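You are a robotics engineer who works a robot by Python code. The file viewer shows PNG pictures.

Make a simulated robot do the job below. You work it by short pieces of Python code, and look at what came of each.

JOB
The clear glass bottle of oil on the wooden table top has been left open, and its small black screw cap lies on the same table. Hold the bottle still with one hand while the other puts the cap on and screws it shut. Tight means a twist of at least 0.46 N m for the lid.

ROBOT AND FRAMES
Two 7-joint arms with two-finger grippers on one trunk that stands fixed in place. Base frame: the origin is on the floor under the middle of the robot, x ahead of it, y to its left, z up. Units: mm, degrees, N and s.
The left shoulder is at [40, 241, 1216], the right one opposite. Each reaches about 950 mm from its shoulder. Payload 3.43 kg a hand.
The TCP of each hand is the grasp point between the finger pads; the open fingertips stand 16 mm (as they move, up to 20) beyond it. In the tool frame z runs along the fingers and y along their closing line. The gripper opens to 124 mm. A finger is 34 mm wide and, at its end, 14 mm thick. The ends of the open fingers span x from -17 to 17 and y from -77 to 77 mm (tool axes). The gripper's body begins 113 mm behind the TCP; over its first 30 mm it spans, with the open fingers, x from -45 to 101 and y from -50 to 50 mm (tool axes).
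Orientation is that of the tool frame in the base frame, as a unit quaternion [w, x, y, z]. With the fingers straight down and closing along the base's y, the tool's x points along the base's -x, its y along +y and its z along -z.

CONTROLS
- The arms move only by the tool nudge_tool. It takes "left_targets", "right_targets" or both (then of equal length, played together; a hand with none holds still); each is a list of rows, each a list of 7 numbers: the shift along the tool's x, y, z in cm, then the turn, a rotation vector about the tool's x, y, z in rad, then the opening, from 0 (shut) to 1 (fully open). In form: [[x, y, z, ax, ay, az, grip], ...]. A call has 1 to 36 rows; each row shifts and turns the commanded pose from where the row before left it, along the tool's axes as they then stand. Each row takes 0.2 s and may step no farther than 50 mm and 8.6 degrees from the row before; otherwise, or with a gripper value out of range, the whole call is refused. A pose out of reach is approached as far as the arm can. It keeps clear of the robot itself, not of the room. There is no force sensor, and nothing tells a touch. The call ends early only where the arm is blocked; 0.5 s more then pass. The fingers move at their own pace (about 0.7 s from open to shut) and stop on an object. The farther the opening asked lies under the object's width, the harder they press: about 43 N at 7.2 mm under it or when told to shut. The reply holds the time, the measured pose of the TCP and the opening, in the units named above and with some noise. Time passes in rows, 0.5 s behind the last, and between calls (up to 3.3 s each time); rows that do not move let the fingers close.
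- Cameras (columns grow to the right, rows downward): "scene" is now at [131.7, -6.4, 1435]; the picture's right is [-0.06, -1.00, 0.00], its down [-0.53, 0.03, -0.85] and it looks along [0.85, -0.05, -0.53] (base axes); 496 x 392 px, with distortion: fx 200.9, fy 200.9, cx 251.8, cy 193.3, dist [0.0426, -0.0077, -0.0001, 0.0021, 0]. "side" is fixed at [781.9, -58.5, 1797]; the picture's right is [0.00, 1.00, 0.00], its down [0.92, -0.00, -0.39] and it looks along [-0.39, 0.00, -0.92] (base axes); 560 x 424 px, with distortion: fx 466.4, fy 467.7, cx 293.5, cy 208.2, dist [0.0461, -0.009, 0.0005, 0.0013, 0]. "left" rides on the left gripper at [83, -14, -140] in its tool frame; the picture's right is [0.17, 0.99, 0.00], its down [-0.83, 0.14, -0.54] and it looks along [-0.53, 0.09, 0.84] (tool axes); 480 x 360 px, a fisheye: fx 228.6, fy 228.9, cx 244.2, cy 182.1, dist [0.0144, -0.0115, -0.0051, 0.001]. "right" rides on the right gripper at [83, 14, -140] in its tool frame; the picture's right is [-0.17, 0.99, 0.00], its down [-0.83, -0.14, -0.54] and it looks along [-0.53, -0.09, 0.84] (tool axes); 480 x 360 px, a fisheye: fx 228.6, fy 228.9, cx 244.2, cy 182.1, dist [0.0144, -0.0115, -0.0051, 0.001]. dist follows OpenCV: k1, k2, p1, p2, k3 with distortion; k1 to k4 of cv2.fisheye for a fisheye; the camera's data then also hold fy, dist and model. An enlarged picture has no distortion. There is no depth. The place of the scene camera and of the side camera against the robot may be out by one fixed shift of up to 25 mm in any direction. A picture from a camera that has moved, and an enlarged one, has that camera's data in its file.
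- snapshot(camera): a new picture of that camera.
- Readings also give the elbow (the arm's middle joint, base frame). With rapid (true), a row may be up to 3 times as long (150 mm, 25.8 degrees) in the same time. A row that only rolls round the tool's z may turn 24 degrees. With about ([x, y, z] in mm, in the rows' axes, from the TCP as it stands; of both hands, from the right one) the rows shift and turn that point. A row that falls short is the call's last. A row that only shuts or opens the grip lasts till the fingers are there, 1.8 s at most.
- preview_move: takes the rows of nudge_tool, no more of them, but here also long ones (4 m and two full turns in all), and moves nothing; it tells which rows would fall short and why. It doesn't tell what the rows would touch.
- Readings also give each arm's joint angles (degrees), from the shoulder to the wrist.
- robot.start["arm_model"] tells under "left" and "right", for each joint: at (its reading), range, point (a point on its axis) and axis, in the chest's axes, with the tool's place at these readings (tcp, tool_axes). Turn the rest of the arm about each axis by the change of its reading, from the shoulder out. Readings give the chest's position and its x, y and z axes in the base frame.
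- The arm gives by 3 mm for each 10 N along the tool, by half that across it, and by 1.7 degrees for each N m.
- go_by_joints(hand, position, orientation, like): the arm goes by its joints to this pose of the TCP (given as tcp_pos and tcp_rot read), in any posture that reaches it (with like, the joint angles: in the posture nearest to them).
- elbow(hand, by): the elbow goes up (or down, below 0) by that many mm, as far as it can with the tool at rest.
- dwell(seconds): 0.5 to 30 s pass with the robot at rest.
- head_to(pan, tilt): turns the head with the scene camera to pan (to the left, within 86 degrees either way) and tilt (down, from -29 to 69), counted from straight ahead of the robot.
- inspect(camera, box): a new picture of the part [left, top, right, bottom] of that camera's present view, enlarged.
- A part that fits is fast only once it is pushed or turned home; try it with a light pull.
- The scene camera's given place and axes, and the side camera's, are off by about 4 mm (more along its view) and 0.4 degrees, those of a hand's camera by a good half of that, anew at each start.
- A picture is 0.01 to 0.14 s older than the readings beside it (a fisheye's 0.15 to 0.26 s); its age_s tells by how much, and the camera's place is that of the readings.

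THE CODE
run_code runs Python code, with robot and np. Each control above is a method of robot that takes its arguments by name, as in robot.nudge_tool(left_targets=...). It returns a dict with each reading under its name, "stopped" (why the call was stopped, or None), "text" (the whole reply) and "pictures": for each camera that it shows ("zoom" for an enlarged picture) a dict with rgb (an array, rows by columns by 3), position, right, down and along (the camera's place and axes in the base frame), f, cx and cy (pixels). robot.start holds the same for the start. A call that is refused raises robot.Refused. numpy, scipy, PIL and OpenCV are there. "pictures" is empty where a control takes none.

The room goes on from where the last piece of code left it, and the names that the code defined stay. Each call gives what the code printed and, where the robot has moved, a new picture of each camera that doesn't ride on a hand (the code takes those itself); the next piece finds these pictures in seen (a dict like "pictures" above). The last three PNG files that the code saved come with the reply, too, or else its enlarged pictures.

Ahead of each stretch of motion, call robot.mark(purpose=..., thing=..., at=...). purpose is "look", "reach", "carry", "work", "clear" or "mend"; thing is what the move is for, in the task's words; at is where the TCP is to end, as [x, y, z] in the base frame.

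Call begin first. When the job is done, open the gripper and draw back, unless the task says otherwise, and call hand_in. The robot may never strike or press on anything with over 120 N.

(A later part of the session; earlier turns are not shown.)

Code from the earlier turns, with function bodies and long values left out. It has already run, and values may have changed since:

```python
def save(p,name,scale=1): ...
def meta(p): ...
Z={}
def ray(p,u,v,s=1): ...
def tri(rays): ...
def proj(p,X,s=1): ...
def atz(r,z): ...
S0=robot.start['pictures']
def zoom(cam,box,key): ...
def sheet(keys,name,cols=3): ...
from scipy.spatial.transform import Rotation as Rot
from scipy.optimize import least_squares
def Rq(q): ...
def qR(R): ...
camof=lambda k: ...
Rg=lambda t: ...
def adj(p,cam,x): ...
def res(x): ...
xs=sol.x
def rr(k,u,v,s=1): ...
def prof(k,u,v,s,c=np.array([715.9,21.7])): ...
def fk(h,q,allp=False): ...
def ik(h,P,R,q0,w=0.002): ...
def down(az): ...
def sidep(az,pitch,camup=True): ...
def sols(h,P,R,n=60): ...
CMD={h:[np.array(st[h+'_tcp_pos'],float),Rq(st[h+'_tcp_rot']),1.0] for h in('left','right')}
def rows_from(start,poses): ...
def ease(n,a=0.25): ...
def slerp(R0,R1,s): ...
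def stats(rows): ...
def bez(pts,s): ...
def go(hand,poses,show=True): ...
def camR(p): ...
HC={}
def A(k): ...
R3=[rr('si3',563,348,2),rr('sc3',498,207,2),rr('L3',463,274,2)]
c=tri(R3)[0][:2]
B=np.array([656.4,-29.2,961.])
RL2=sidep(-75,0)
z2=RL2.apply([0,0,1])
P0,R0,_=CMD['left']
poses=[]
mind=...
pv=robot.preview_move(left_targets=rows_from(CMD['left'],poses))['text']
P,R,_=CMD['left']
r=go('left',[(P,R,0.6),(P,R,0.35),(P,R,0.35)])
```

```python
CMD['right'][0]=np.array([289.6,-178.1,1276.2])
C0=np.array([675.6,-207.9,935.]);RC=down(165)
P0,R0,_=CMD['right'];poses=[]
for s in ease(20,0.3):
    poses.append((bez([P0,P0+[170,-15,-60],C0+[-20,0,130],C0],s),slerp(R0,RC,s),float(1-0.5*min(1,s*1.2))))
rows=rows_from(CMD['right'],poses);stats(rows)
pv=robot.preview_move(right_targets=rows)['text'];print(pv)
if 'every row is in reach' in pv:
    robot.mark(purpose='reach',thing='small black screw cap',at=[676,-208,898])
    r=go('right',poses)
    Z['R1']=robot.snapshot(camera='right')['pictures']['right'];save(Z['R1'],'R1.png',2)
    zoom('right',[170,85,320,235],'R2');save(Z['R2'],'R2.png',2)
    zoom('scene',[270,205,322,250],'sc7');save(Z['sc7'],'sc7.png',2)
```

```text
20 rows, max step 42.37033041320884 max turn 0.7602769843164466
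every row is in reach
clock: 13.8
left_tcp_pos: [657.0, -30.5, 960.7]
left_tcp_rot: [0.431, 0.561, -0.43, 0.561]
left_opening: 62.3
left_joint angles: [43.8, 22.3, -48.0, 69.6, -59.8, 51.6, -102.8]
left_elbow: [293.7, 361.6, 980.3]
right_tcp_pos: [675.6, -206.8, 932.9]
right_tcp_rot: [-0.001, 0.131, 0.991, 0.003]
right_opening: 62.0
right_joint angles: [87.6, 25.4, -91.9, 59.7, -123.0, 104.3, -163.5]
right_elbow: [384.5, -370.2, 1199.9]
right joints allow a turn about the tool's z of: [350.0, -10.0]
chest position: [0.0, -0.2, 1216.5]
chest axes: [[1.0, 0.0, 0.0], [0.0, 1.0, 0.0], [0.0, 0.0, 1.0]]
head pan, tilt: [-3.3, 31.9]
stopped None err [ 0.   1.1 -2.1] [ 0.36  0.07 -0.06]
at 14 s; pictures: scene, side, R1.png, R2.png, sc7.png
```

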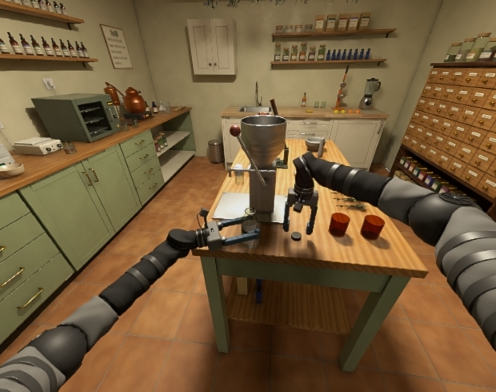

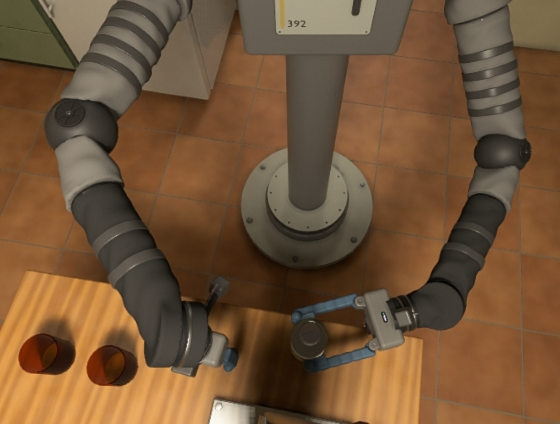

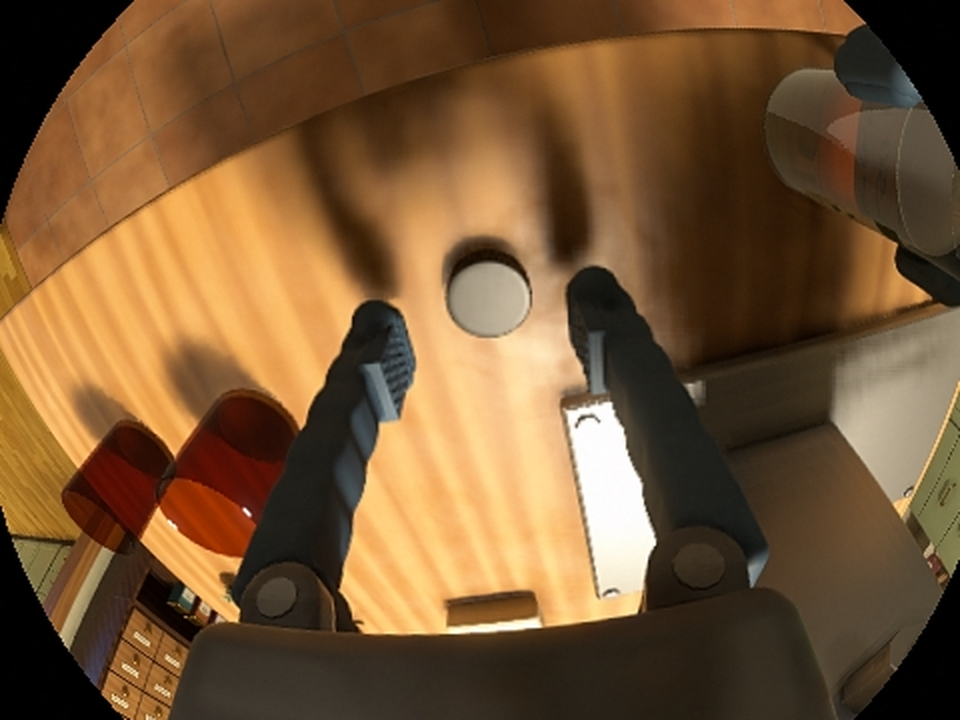

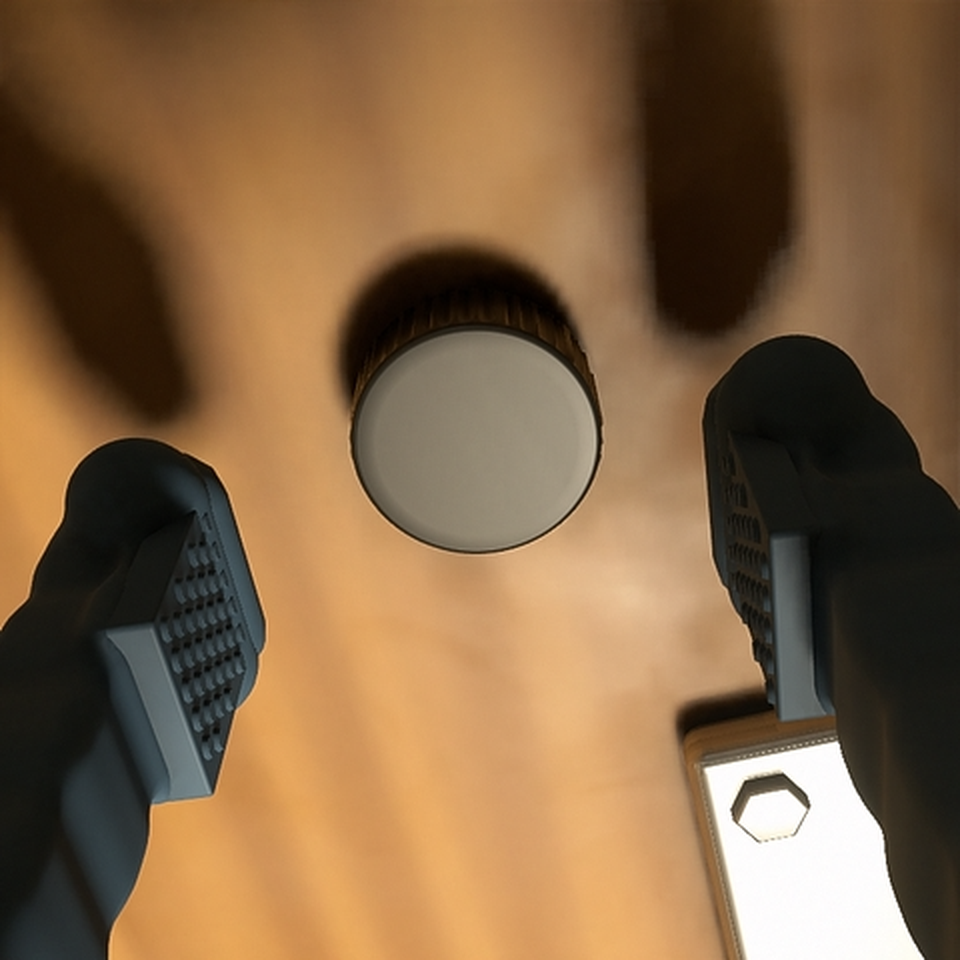

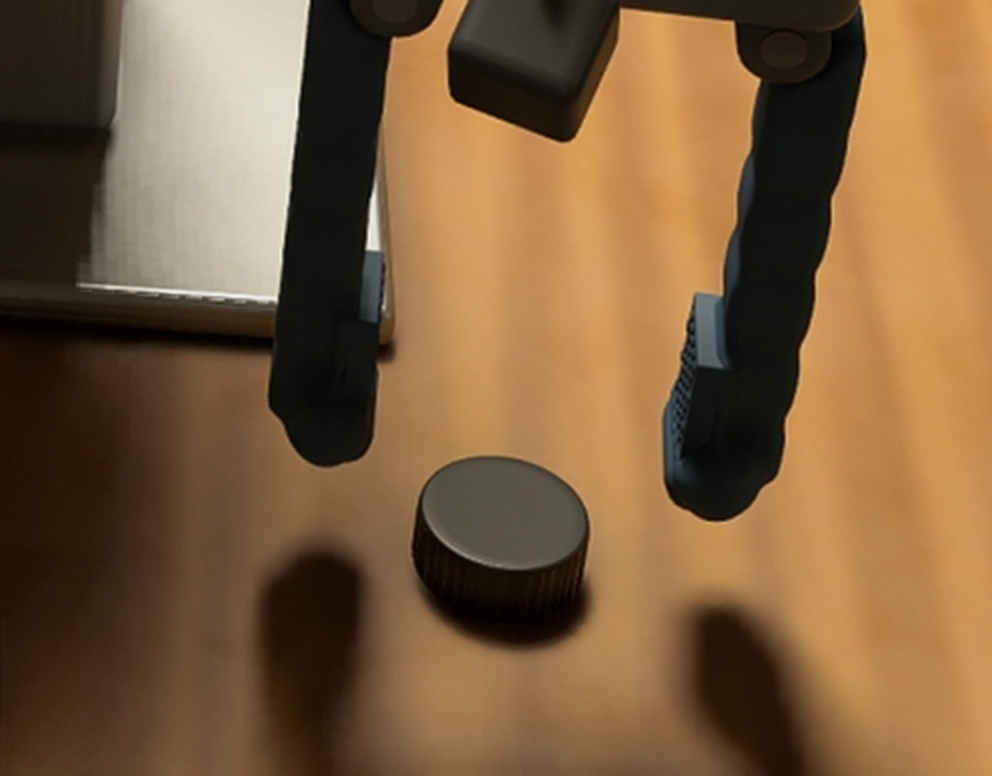

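```python
rc=rr('R2',477,439,2)
print([atz(rc,z) for z in (890,892,894)])
print(tri([rc,rr('si2',257,226)]),tri([rc,rr('si2',257,226),rr('scc',507,358,2),rr('Rc',341,372,2)]))
for z in(890,892,894): print(z,np.linalg.norm(atz(rr('R2',352,440,2),z-1)-atz(rr('R2',601,436,2),z-1)),np.linalg.norm(atz(rr('si2',192,228),z-1)-atz(rr('si2',324,226),z-1)))
print('bolt',tri([rr('R2',771,814,2),rr('sip',152,717,2)]))
print('cap height',prof('scc',500,510,2,np.array([675.6-18.3*0.94,-207.9+18.3*0.35])),prof('scc',507,438,2,np.array([675.6-18.3*0.94,-207.9+18.3*0.35])))
Pm=np.array(r['right_tcp_pos']);Rm=Rq(r['right_tcp_rot'])
for a,b in(((329,425),(800,390)),((712,480),(131,495))):
    X,e=tri([rr('sc7',*a,2),rr('R2',*b,2)]);print(Rm.inv().apply(X-Pm).round(1),e)
print('fk',fk('right',r['right_joint angles'])[0])
print('plate bottom corner',tri([rr('R2',683,735,2),rr('sip',135,668,2)]))
```

```text
[array([ 674.5, -206.3,  890. ]), array([ 673.7, -205.9,  892. ]), array([ 672.9, -205.5,  894. ])]
(array([ 675.4, -207.7,  888. ]), [1.0, 1.0]) (array([ 675.1, -207.4,  892.1]), [2.0, 0.9, 0.9, 0.4])
890 37.659792883126656 37.804761604856054
892 37.30482542513768 37.703315504077345
894 36.898238440337465 37.50333318519835
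bolt (array([ 762.6, -189. ,  891.3]), [0.8, 0.8])
cap height (np.float64(2.8), np.float64(877.6)) (np.float64(2.1), np.float64(892.9))
[18.5 40.4  4.9] [0.7, 0.7]
[ 16.6 -41.2   7.4] [0.1, 0.1]
fk [ 675.62580237 -207.86810786  934.85212034]
plate bottom corner (array([ 747.3, -198. ,  880.8]), [0.0, 0.0])
at 14 s; pictures: none, as the robot has not moved
```

```python
C1=np.array([675.0,-207.6,899.0])
P0,R0,_=CMD['right']
poses=[(P0+(C1-P0)*s,R0,float(0.5-0.08*s)) for s in ease(5,0.4)]+[(C1,R0,0.42),(C1,R0,0.18),(C1,R0,0.18)]
robot.mark(purpose='reach',thing='small black screw cap',at=[675,-208,899])
r=go('right',poses)
print('fk',fk('right',r['right_joint angles'])[0])
zoom('right',[170,100,320,250],'R4');save(Z['R4'],'R4.png',2)
zoom('scene',[274,215,318,253],'sc8');save(Z['sc8'],'sc8.png',2)
```

```text
clock: 16.0
left_tcp_pos: [656.9, -30.6, 960.7]
left_tcp_rot: [0.431, 0.561, -0.431, 0.561]
left_opening: 62.3
left_joint angles: [43.8, 22.3, -48.0, 69.6, -59.8, 51.6, -102.9]
left_elbow: [293.7, 361.6, 980.3]
right_tcp_pos: [674.9, -207.0, 898.6]
right_tcp_rot: [0.001, 0.131, 0.991, 0.0]
right_opening: 37.2
right_joint angles: [84.5, 24.9, -91.9, 58.9, -123.2, 100.9, -162.1]
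right_elbow: [383.8, -369.4, 1181.3]
right joints allow a turn about the tool's z of: [350.0, -10.0]
chest position: [-0.2, -0.2, 1216.5]
chest axes: [[1.0, 0.0, 0.0002], [0.0, 1.0, 0.0], [-0.0002, 0.0, 1.0]]
head pan, tilt: [-3.3, 31.9]
stopped None err [-0.1  0.6 -0.4] [-0.01 -0.11 -0.06]
fk [ 674.57806314 -206.72988734  900.43335957]
at 16 s; pictures: scene, side, R4.png, sc8.png
```

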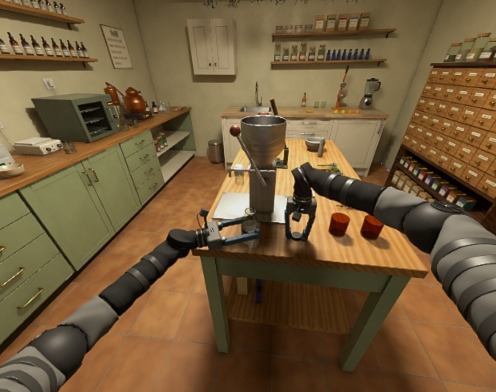

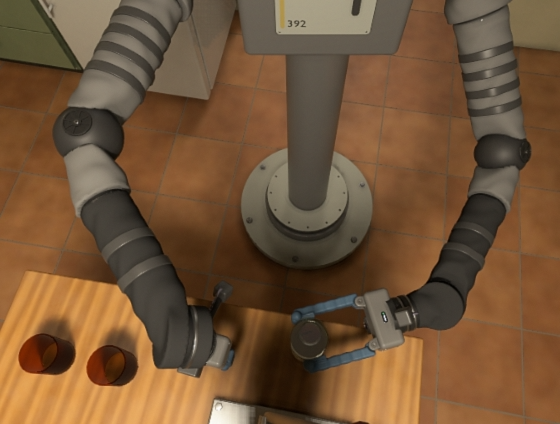

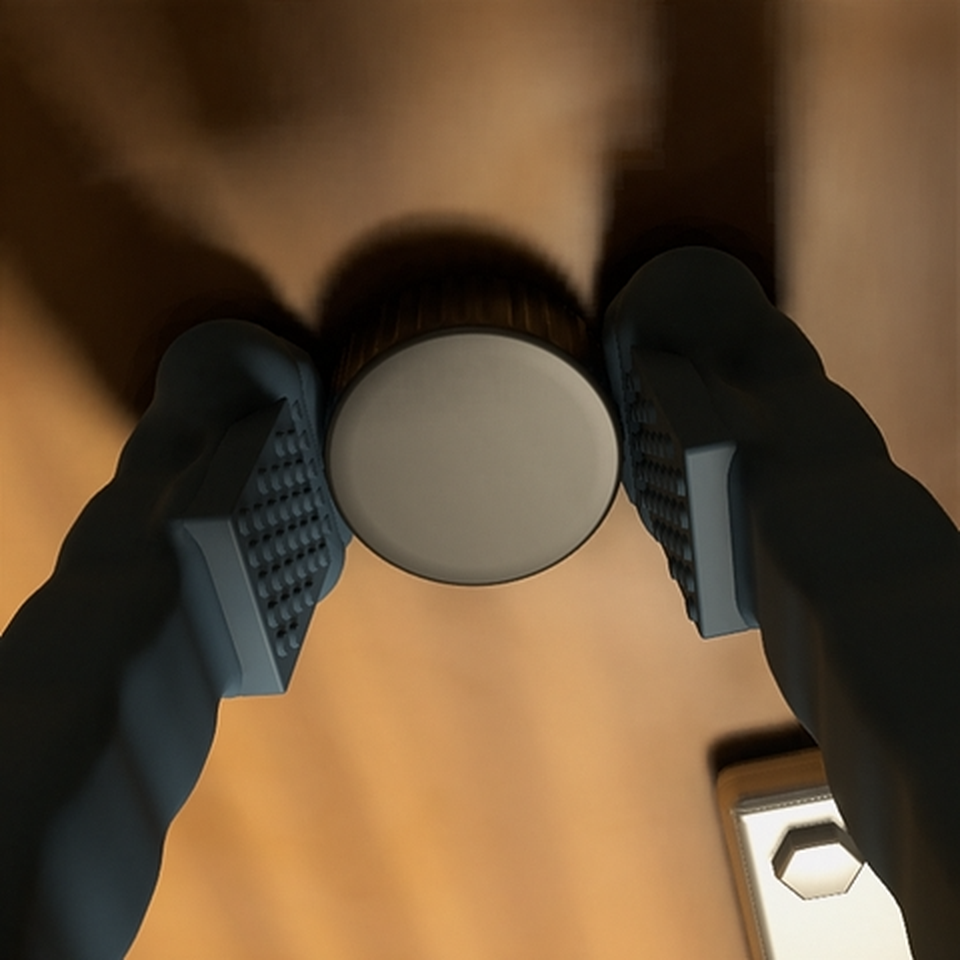

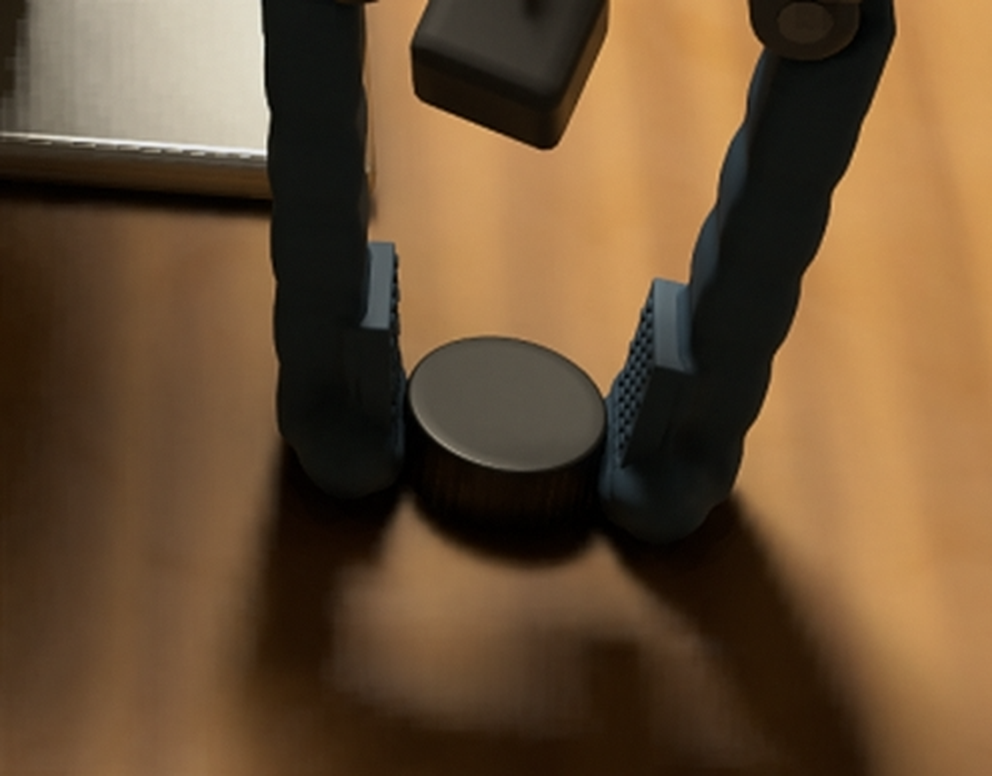

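```python
def intool(k,u,v,s,zt,r):
    o,d=rr(k,u,v,s);Pm=np.array(r['right_tcp_pos']);Rm=Rq(r['right_tcp_rot'])
    return atz((Rm.inv().apply(o-Pm),Rm.inv().apply(d)),zt)
print([intool('R4',474,457,2,z,r) for z in (6,7.5,9)],[np.linalg.norm(intool('R4',326,460,2,z+1,r)-intool('R4',622,452,2,z+1,r)) for z in(6,7.5,9)])
print(tri([rr('si6',562,342,2),rr('sc6',499,208,2),rr('L6',464,583,2)]),tri([rr('si6',562,342,2),rr('sc6',499,208,2)]))
H=np.array([656.2,-29.4,1080.])
P0,R0,g0=CMD['right']
poses=[(bez([P0,P0+[0,0,130],H+[5,-90,50],H],s),R0,g0) for s in ease(16,0.3)]
for p in poses: print(p[0].round(0),end=' ')
rows=rows_from(CMD['right'],poses);stats(rows)
pv=robot.preview_move(right_targets=rows)['text'];print(pv)
if 'every row is in reach' in pv:
    robot.mark(purpose='carry',thing='small black screw cap',at=[656,-29,1060])
    r=go('right',poses)
    print('fk',fk('right',r['right_joint angles'])[0])
    zoom('right',[170,100,320,250],'R5');save(Z['R5'],'R5.png',2)
    zoom('left',[205,0,325,110],'L7');save(Z['L7'],'L7.png',2)
    zoom('scene',[228,183,272,227],'sc9');save(Z['sc9'],'sc9.png',2)
```

```text
[array([ 1.1, -0.9,  6. ]), array([ 0.2, -1. ,  7.5]), array([-0.6, -1.2,  9. ])] [np.float64(37.25077180408481), np.float64(37.64704503676218), np.float64(38.043396273203584)]
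(array([ 654.9,  -29.2, 1030.6]), [1.3, 0.5, 1.2]) (array([ 656. ,  -29.1, 1029.2]), [0.1, 0.1])
[ 675. -208.  903.] [ 675. -207.  913.] [ 675. -206.  931.] [ 674. -202.  955.] [ 673. -194.  983.] [ 671. -183. 1011.] [ 670. -169. 1036.] [ 667. -152. 1057.] [ 665. -133. 1074.] [ 663. -113. 1085.] [ 661.  -91. 1092.] [ 659.  -69. 1093.] [ 658.  -52. 1089.] [ 657.  -39. 1085.] [ 656.  -32. 1081.] [ 656.  -29. 1080.] 16 rows, max step 30.2026041733317 max turn 0.0
every row is in reach
clock: 19.6
left_tcp_pos: [656.9, -30.6, 960.7]
left_tcp_rot: [0.431, 0.561, -0.429, 0.562]
left_opening: 62.3
left_joint angles: [43.8, 22.3, -48.0, 69.6, -59.8, 51.6, -102.8]
left_elbow: [293.7, 361.6, 980.3]
right_tcp_pos: [656.2, -29.5, 1079.3]
right_tcp_rot: [0.001, 0.131, 0.991, 0.001]
right_opening: 37.2
right_joint angles: [100.7, 5.2, -91.7, 50.1, -121.2, 118.5, -159.9]
right_elbow: [400.4, -245.9, 1284.7]
right joints allow a turn about the tool's z of: [340.0, -10.0]
chest position: [0.0, -0.2, 1216.5]
chest axes: [[1.0, 0.0, 0.0], [0.0, 1.0, 0.0], [0.0, 0.0, 1.0]]
head pan, tilt: [-3.3, 31.9]
stopped None err [ 0.  -0.1 -0.7] [ 0.1  -0.13 -0.06]
fk [ 655.53910317  -29.9871513  1079.85858317]
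at 20 s; pictures: scene, side, R5.png, L7.png, sc9.png
```

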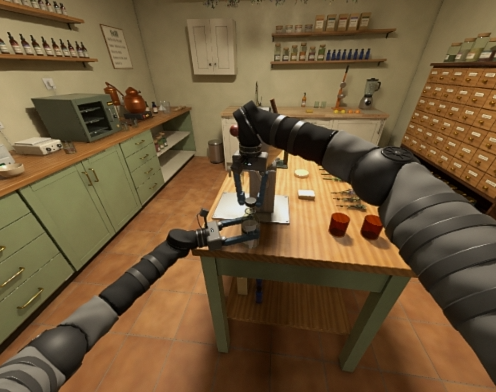

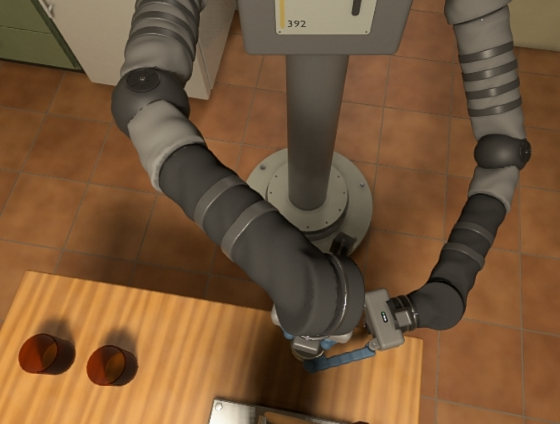

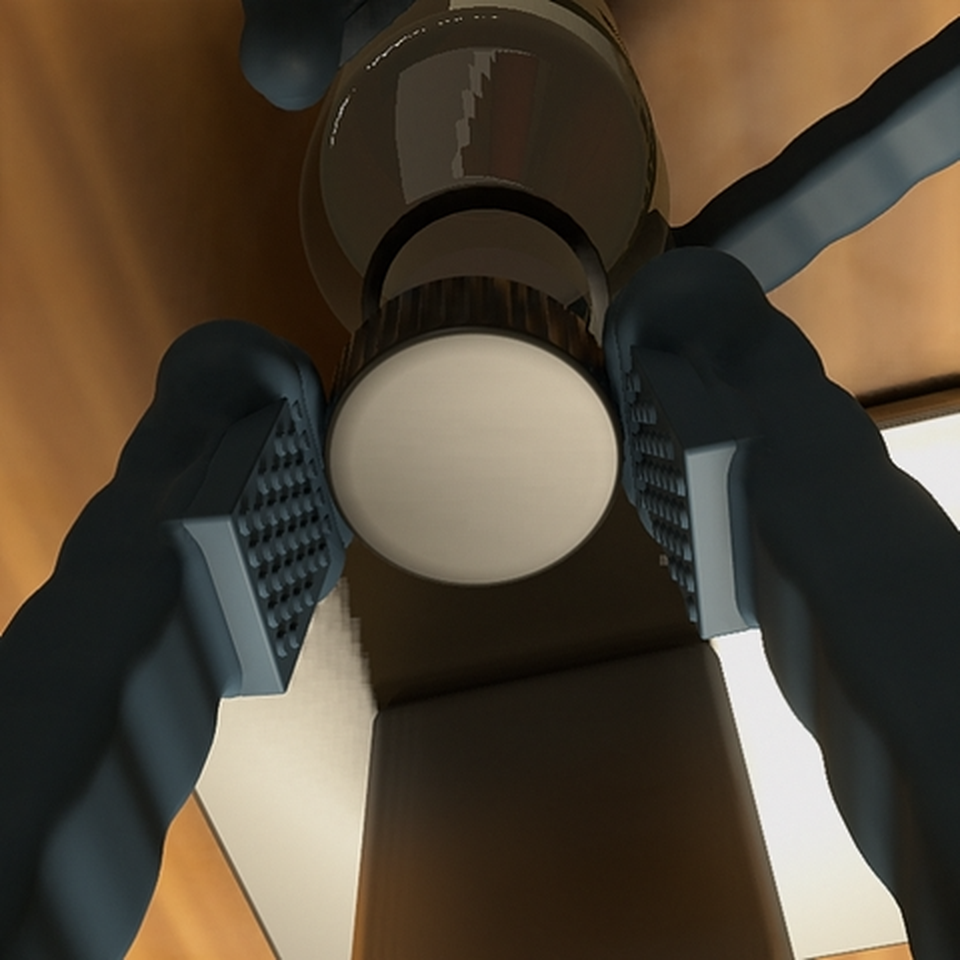

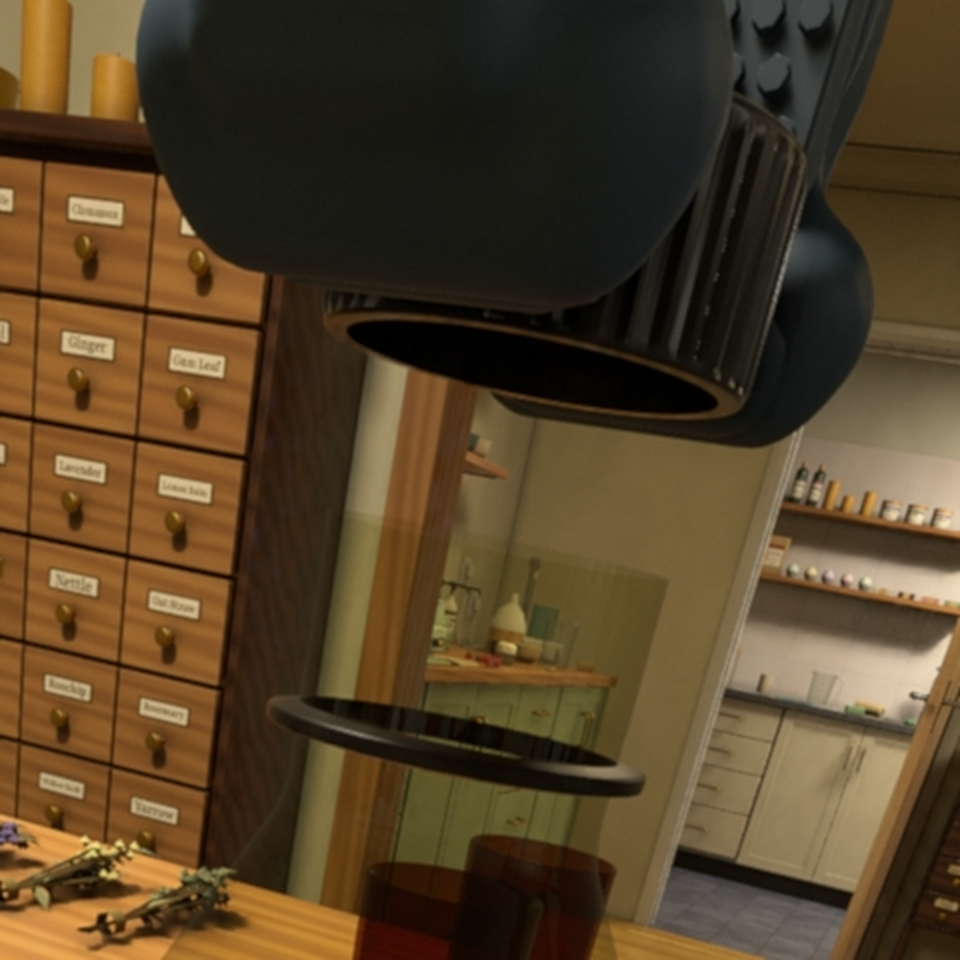

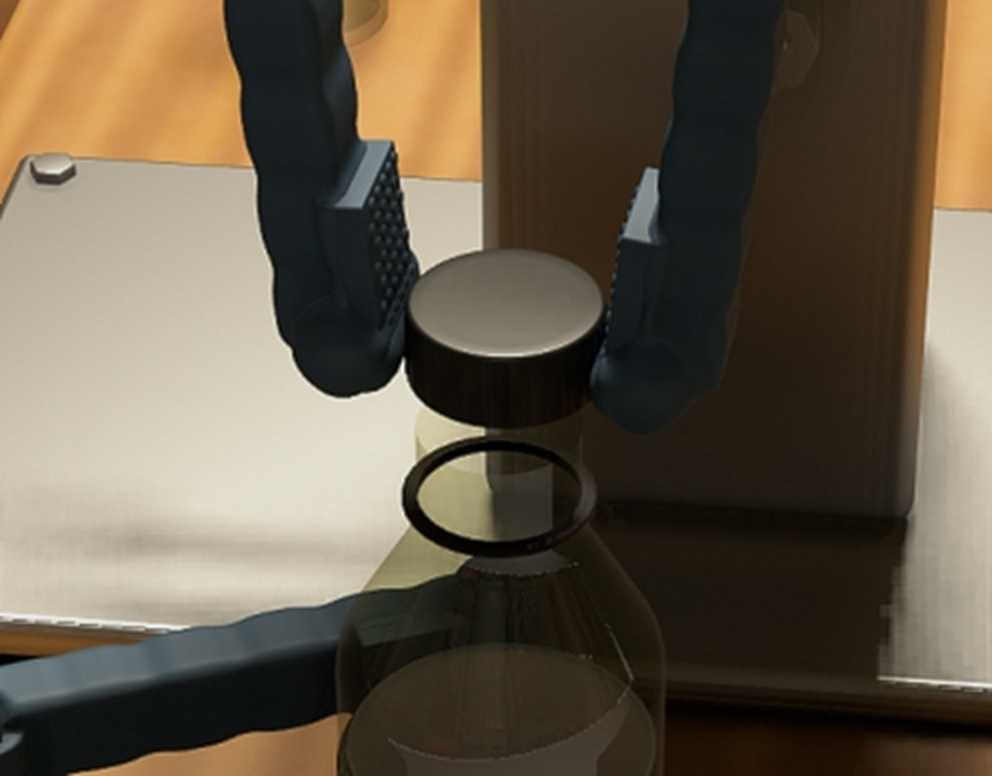

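```python
def mid(k,a,b,s=2):
    o,d1=rr(k,*a,s);_,d2=rr(k,*b,s);d=d1+d2;return o,d/np.linalg.norm(d)
c=np.array([655.5,-29.2])
def onplane(ry,c=c):
    o,d=ry;n=np.r_[c-o[:2],0];n/=np.linalg.norm(n);t=((np.r_[c,0]-o)@n)/(d@n);X=o+t*d;return round(float((X-np.r_[c,0])@np.array([-n[1],n[0],0])),2),round(X[2],2)
print('L lateral(+ = +x), z')
print('capbot',onplane(mid('L7',(324,322),(744,403))),'mouth',onplane(mid('L7',(345,510),(668,579))),'ring',onplane(mid('L7',(266,707),(646,782))))
print('cap ends',onplane(rr('L7',324,322,2)),onplane(rr('L7',744,403,2)),'inner',onplane(rr('L7',347,331,2)),onplane(rr('L7',719,403,2)),'top',onplane(rr('L7',805,158,2)))
print('mouth ends',onplane(rr('L7',345,510,2)),onplane(rr('L7',668,579,2)))
print('scene lateral (+ = +y)','captop',onplane(rr('sc9',506,302,2)),'ring',onplane(rr('sc9',499.5,495,2)))
print('right cam: cap',intool('R5',474,457,2,7.5,r))
# ring fit in right cam
pts=np.array([intool('R5',u,v,2,1079.5-1029.3,r)[:2] for u,v in[(362,300),(375,252),(410,209),(450,189),(490,185),(540,197),(580,228),(603,268),(609,300)]])
f=least_squares(lambda x:np.linalg.norm(pts-x[:2],axis=1)-x[2],[0,0,19]);print(f.x,f.fun.round(1))
```

```text
L lateral(+ = +x), z
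capbot (-1.78, np.float64(1061.57)) mouth (-2.68, np.float64(1048.32)) ring (-1.81, np.float64(1031.33))
cap ends (16.72, np.float64(1061.46)) (-20.34, np.float64(1061.67)) inner (14.63, np.float64(1061.17)) (-18.24, np.float64(1061.34)) top (-19.79, np.float64(1077.46))
mouth ends (12.5, np.float64(1048.48)) (-17.93, np.float64(1048.15))
scene lateral (+ = +y) captop (-1.51, np.float64(1073.8)) ring (-0.01, np.float64(1029.2))
right cam: cap [ 0.7 -0.4  7.5]
[ 2.34040396  1.53407067 18.36050937] [ 0.1 -0.2  0.   0.1  0.1  0.  -0.2 -0.1  0.1]
at 20 s; pictures: none, as the robot has not moved
```

```python
P0,R0,g0=CMD['right'];Q=P0+[-0.25,1.6,0]
poses=[(np.r_[P0[:2]+(Q-P0)[:2]*min(1,(i+1)/2),z],R0,g0) for i,z in enumerate([1078,1074.5,1071,1068,1065,1062.5,1060.5,1059])]
robot.mark(purpose='carry',thing='small black screw cap',at=[656,-28,1059])
r=go('right',poses)
print('fk',fk('right',r['right_joint angles'])[0])
zoom('right',[170,100,320,250],'R6');save(Z['R6'],'R6.png',2)
zoom('left',[205,0,325,110],'L8');save(Z['L8'],'L8.png',2)
zoom('scene',[228,183,272,227],'sc10');save(Z['sc10'],'sc10.png',2)
```

```text
clock: 21.6
left_tcp_pos: [657.1, -30.4, 960.7]
left_tcp_rot: [0.431, 0.561, -0.43, 0.561]
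left_opening: 62.3
left_joint angles: [43.9, 22.3, -48.1, 69.5, -59.8, 51.6, -102.7]
left_elbow: [293.7, 361.6, 980.3]
right_tcp_pos: [655.1, -26.9, 1058.0]
right_tcp_rot: [0.0, 0.13, 0.992, 0.001]
right_opening: 37.2
right_joint angles: [98.8, 5.5, -91.7, 51.2, -121.4, 116.4, -158.0]
right_elbow: [399.9, -250.6, 1270.6]
right joints allow a turn about the tool's z of: [340.0, -10.0]
chest position: [0.0, -0.2, 1216.5]
chest axes: [[1.0, 0.0, 0.0], [0.0, 1.0, 0.0], [0.0, 0.0, 1.0]]
head pan, tilt: [-3.3, 31.9]
stopped None err [-0.9  0.9 -1. ] [ 0.11 -0.01  0.07]
fk [ 655.90278973  -28.67694646 1058.78692262]
at 22 s; pictures: scene, side, R6.png, L8.png, sc10.png
```

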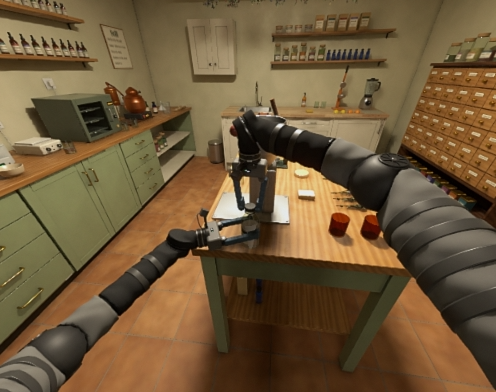

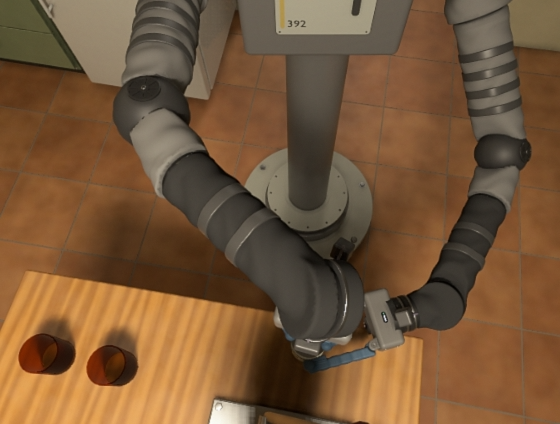

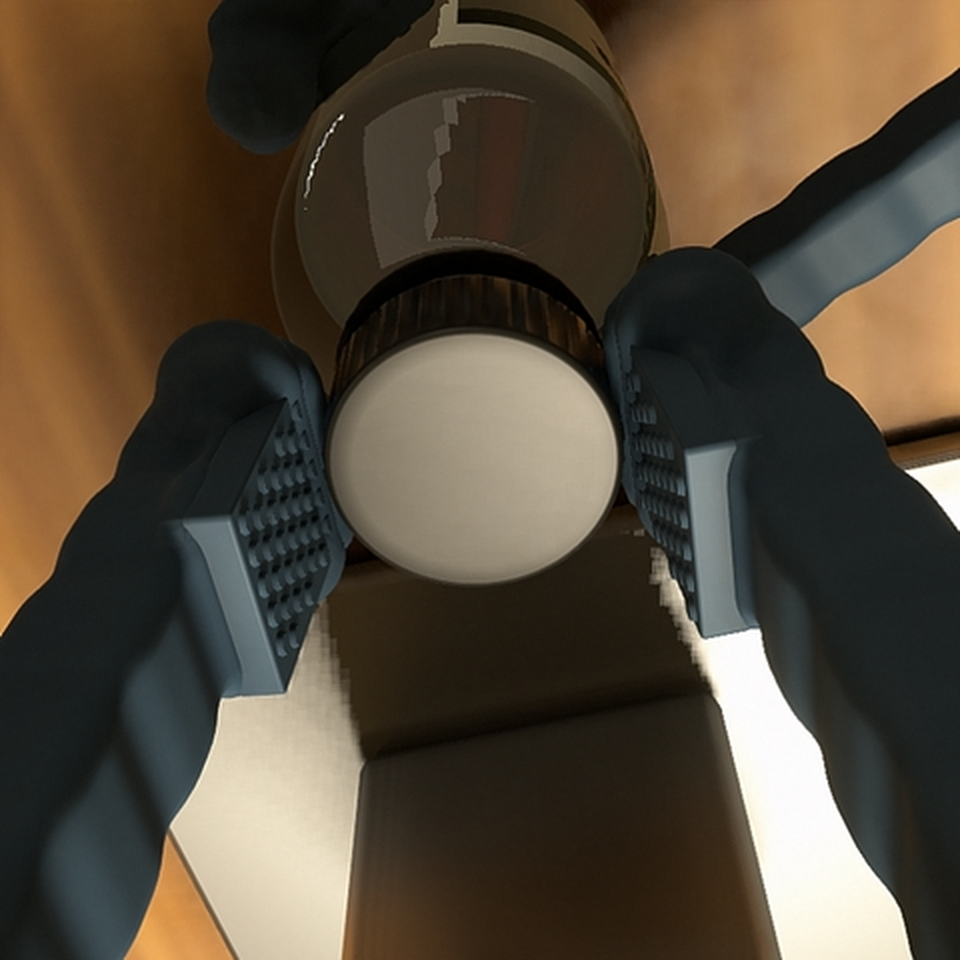

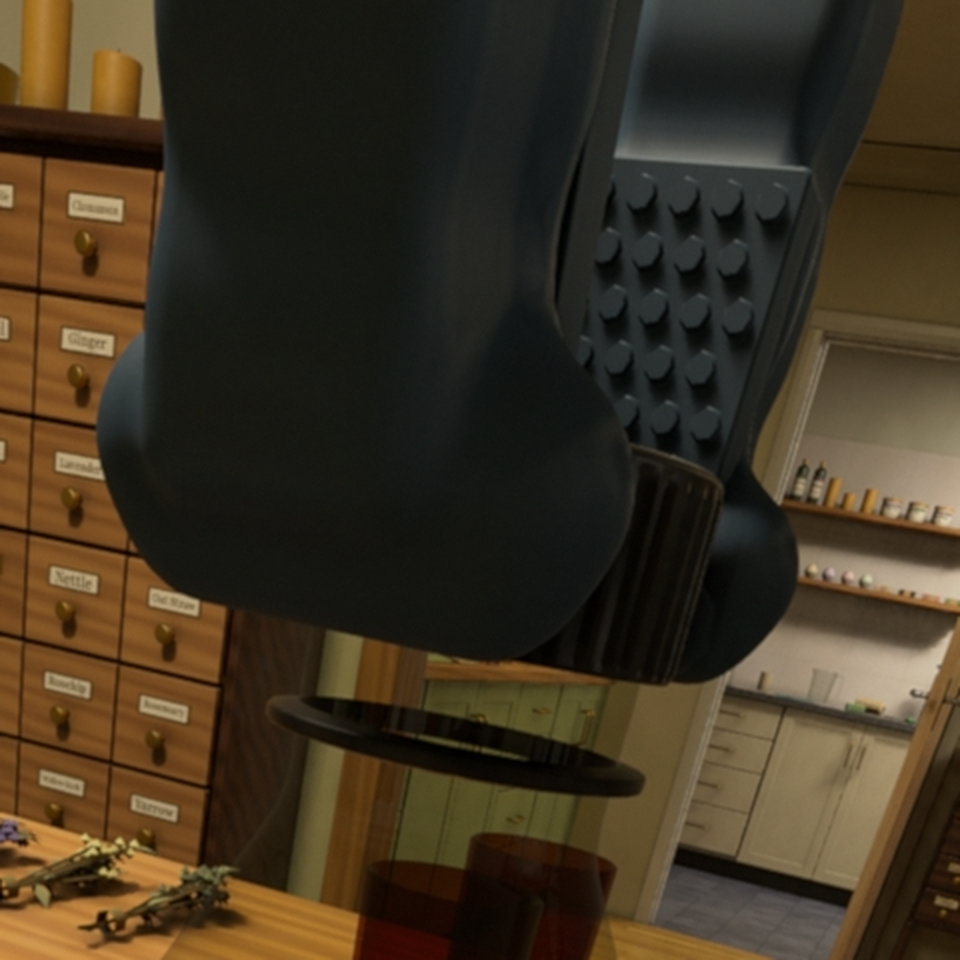

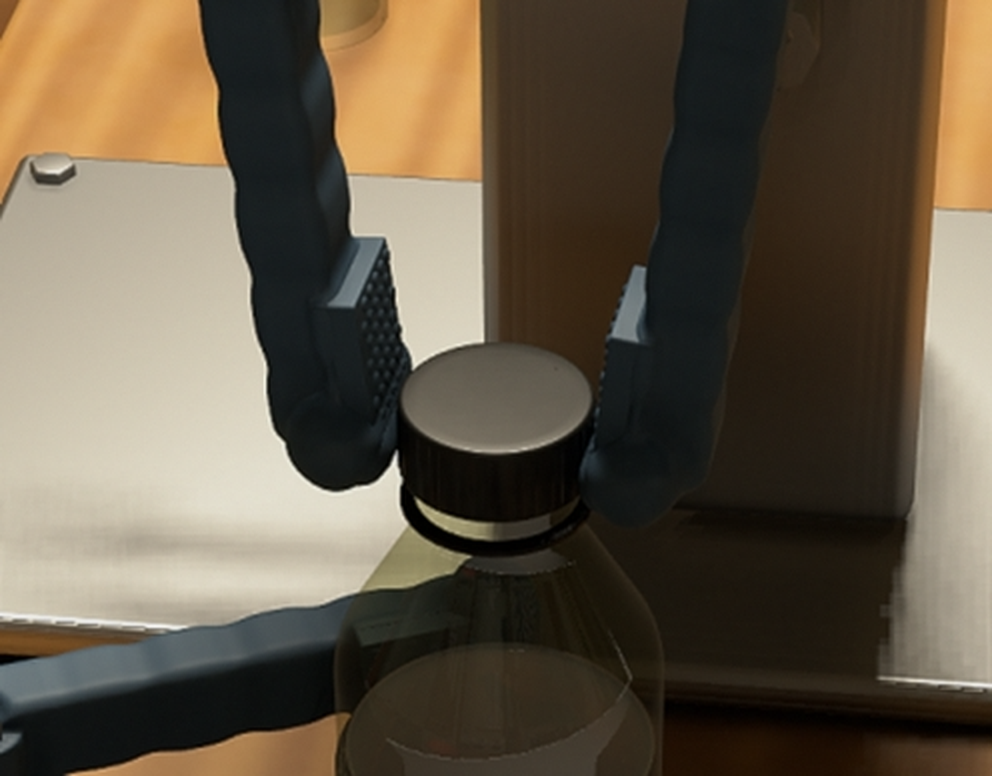

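```python
print('cap R bottom',onplane(rr('L8',670,683,2)),'top',onplane(rr('L8',724,487,2)),'ring R',onplane(rr('L8',646,782,2)))
print('captop',onplane(rr('sc10',497,397,2)),'ring',onplane(rr('sc10',499.5,495,2)))
P0,R0,g0=CMD['right']
poses=[(P0+[0,-0.1,-d],R0,g0) for d in (2,4,5.5)]
robot.mark(purpose='carry',thing='small black screw cap',at=[656,-28,1054])
r=go('right',poses)
print('fk',fk('right',r['right_joint angles'])[0])
zoom('left',[205,0,325,110],'L9');save(Z['L9'],'L9.png',2)
zoom('scene',[228,183,272,227],'sc11');save(Z['sc11'],'sc11.png',2)
zoom('right',[170,100,320,250],'R7');save(Z['R7'],'R7.png',2)
```

```text
cap R bottom (-20.42, np.float64(1040.05)) top (-20.33, np.float64(1055.64)) ring R (-20.79, np.float64(1031.33))
captop (0.21, np.float64(1052.19)) ring (-0.11, np.float64(1029.13))
clock: 22.4
left_tcp_pos: [657.0, -30.4, 960.6]
left_tcp_rot: [0.431, 0.561, -0.431, 0.561]
left_opening: 62.3
left_joint angles: [43.9, 22.3, -48.1, 69.5, -59.8, 51.6, -102.8]
left_elbow: [293.7, 361.6, 980.3]
right_tcp_pos: [655.0, -27.0, 1058.0]
right_tcp_rot: [0.001, 0.13, 0.992, 0.001]
right_opening: 37.2
right_joint angles: [98.8, 5.6, -91.7, 51.4, -121.4, 116.3, -157.9]
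right_elbow: [402.5, -245.2, 1271.6]
right joints allow a turn about the tool's z of: [340.0, -10.0]
chest position: [-0.3, -0.2, 1216.5]
chest axes: [[1.0, 0.0, 0.0002], [0.0, 1.0, 0.0], [-0.0002, 0.0, 1.0]]
head pan, tilt: [-3.3, 31.9]
stopped None err [-1.   0.9  4.5] [ 0.1  -0.13  0.07]
fk [ 655.86658351  -28.89214661 1058.70405919]
at 22 s; pictures: scene, side, L9.png, sc11.png, R7.png
```

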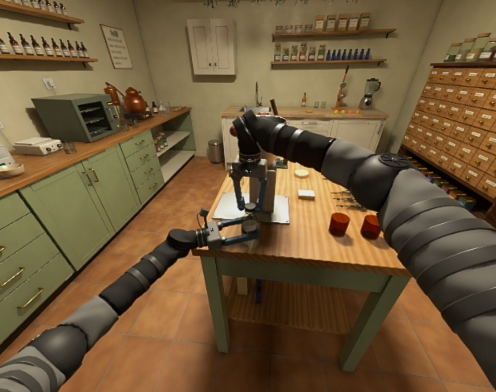

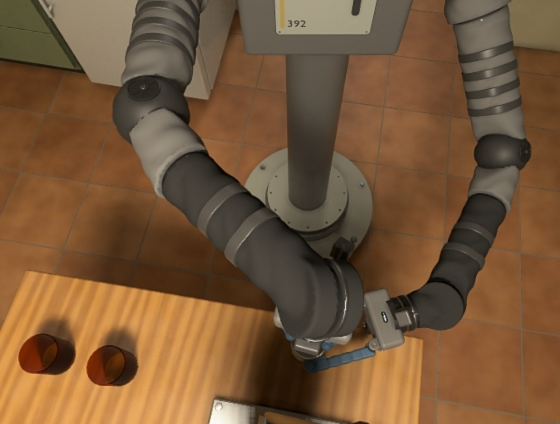

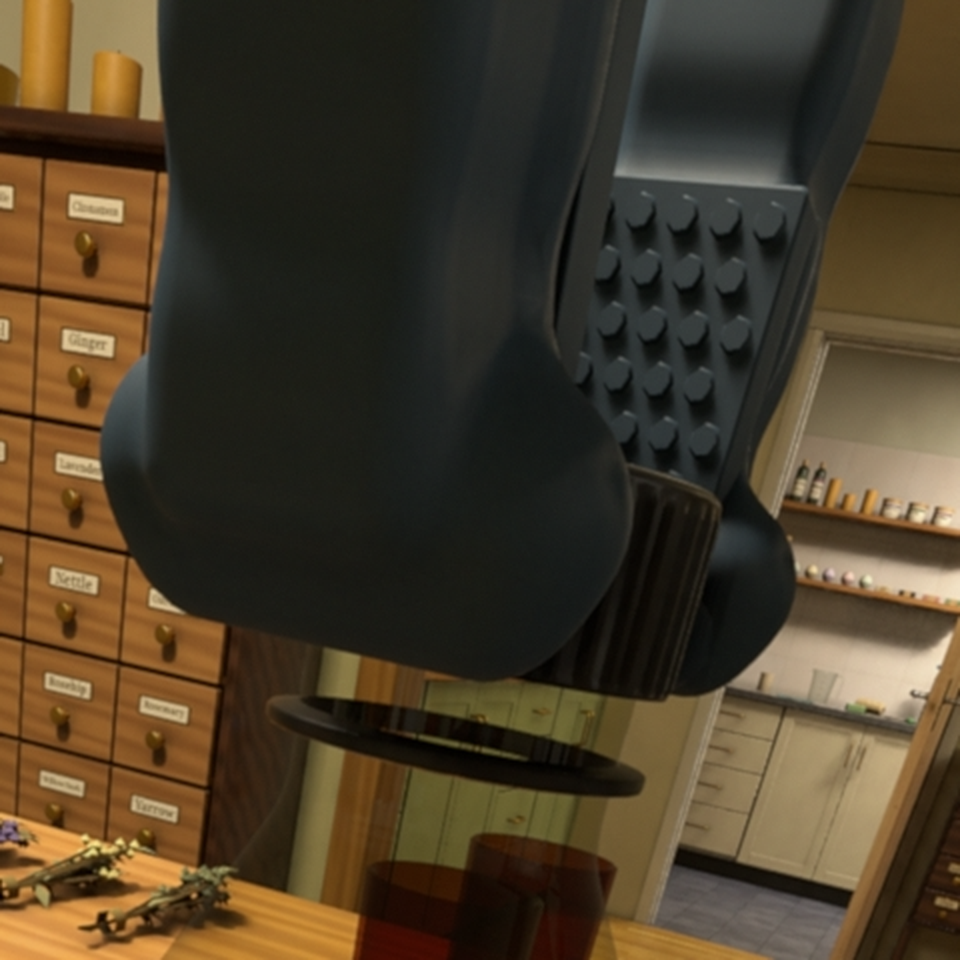

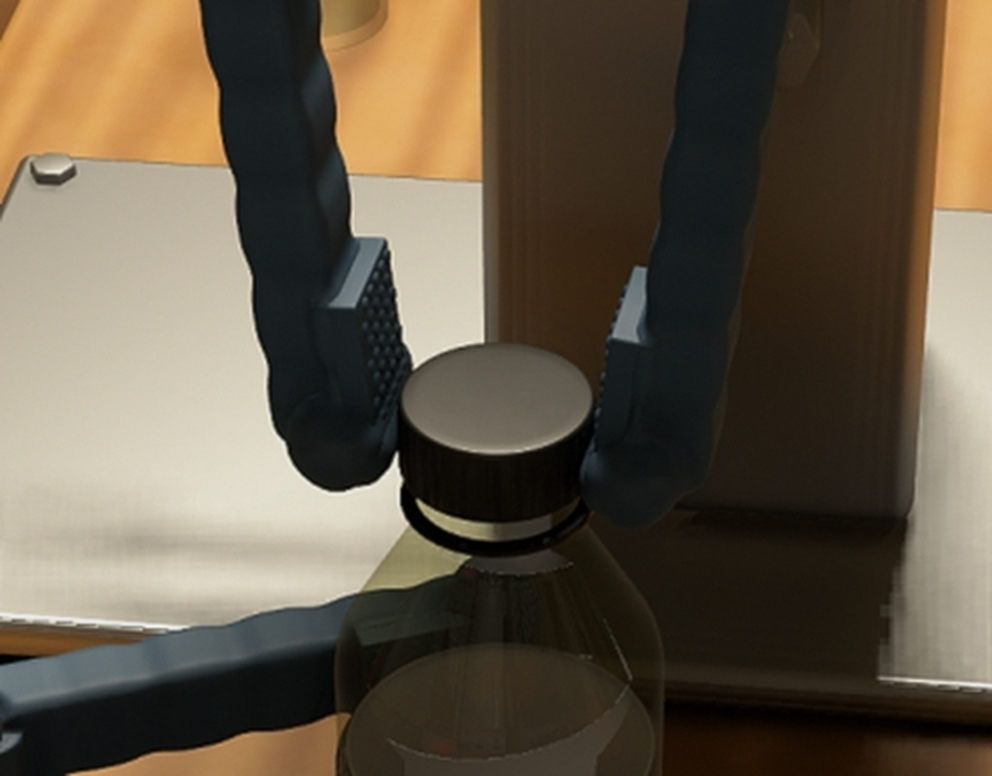

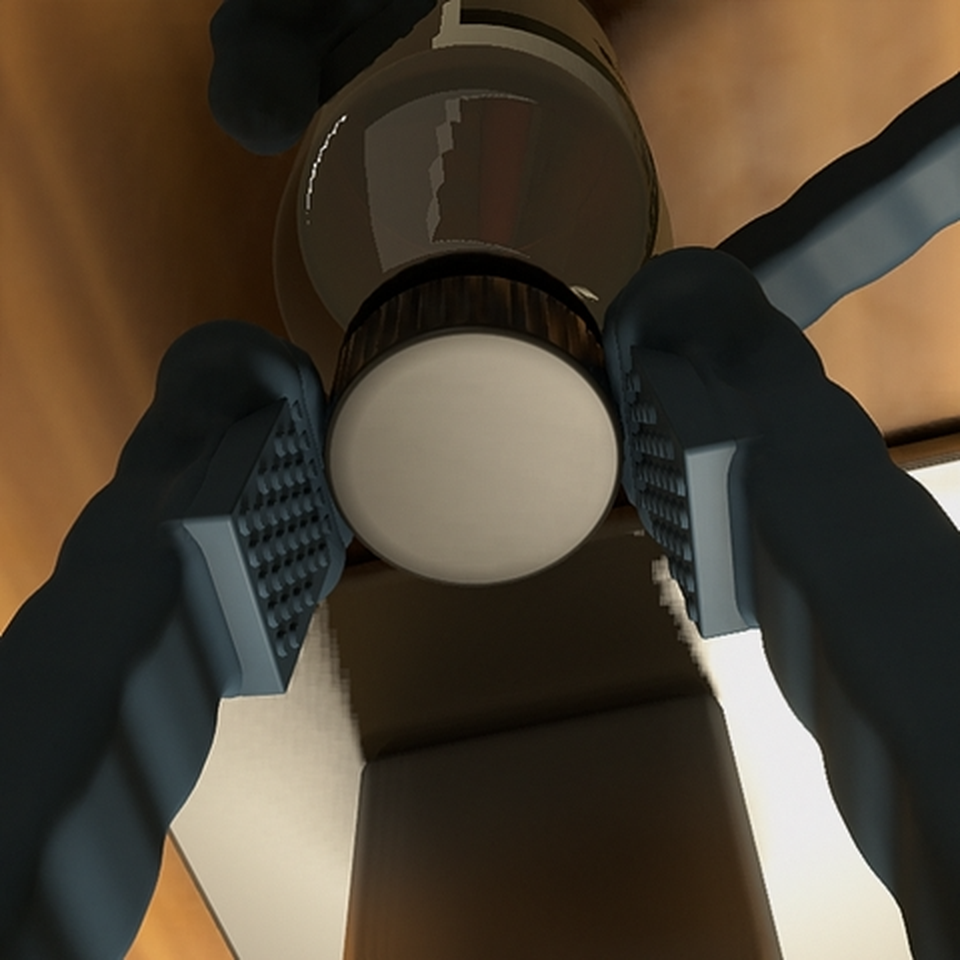

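```python
AZ=165.
def turn(daz,z1,n,g=0.18,xy=None,a=0.25):
    global AZ
    P0,R0,_=CMD['right'];P1=np.r_[P0[:2] if xy is None else xy,z1]
    poses=[(P0+(P1-P0)*s,down(AZ-daz*s),g) for s in ease(n,a)]
    rows=rows_from(CMD['right'],poses);stats(rows)
    r=go('right',poses,show=False);AZ-=daz
    Pf,Rf=fk('right',r['right_joint angles']);Pl,Rl=fk('left',r['left_joint angles'])
    azof=lambda R:np.degrees(np.arctan2(*R.apply([1,0,0])[[1,0]]))
    print('AZ',AZ,'meas az',round(azof(Rq(r['right_tcp_rot'])),2),'fk az',round(azof(Rf),2),'pos',r['right_tcp_pos'],'fk',Pf.round(1),'open',r['right_opening'],r['right_joint angles'])
    print('left',r['left_tcp_pos'],r['left_tcp_rot'],r['left_opening'],r['left_joint angles'],'clock',r['clock'])
    return r
robot.mark(purpose='work',thing='screw the small black screw cap shut',at=[656,-28,1054])
r=turn(120,1054,13)
zoom('left',[205,0,325,110],'L10');save(Z['L10'],'L10.png',2)
zoom('scene',[205,105,300,235],'sc12');save(Z['sc12'],'sc12.png',2)
zoom('side',[250,290,410,424],'si12');save(Z['si12'],'si12.png',2)
```

```text
13 rows, max step 0.051181102362306774 max turn 12.283464566929155
stopped None err [-0.2  0.1  2.5] [ 0.04 -0.11  0.28]
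AZ 45.0 meas az 45.28 fk az 45.11 pos [655.7, -27.8, 1056.5] fk [ 656.2  -29.  1057.4] open 37.2 [93.2, 5.1, -79.1, 51.3, -138.7, 125.5, -43.2]
left [657.0, -30.4, 960.6] [0.432, 0.561, -0.43, 0.56] 62.3 [43.9, 22.3, -48.1, 69.5, -59.8, 51.7, -102.8] clock 25.5
at 26 s; pictures: scene, side, L10.png, sc12.png, si12.png
```

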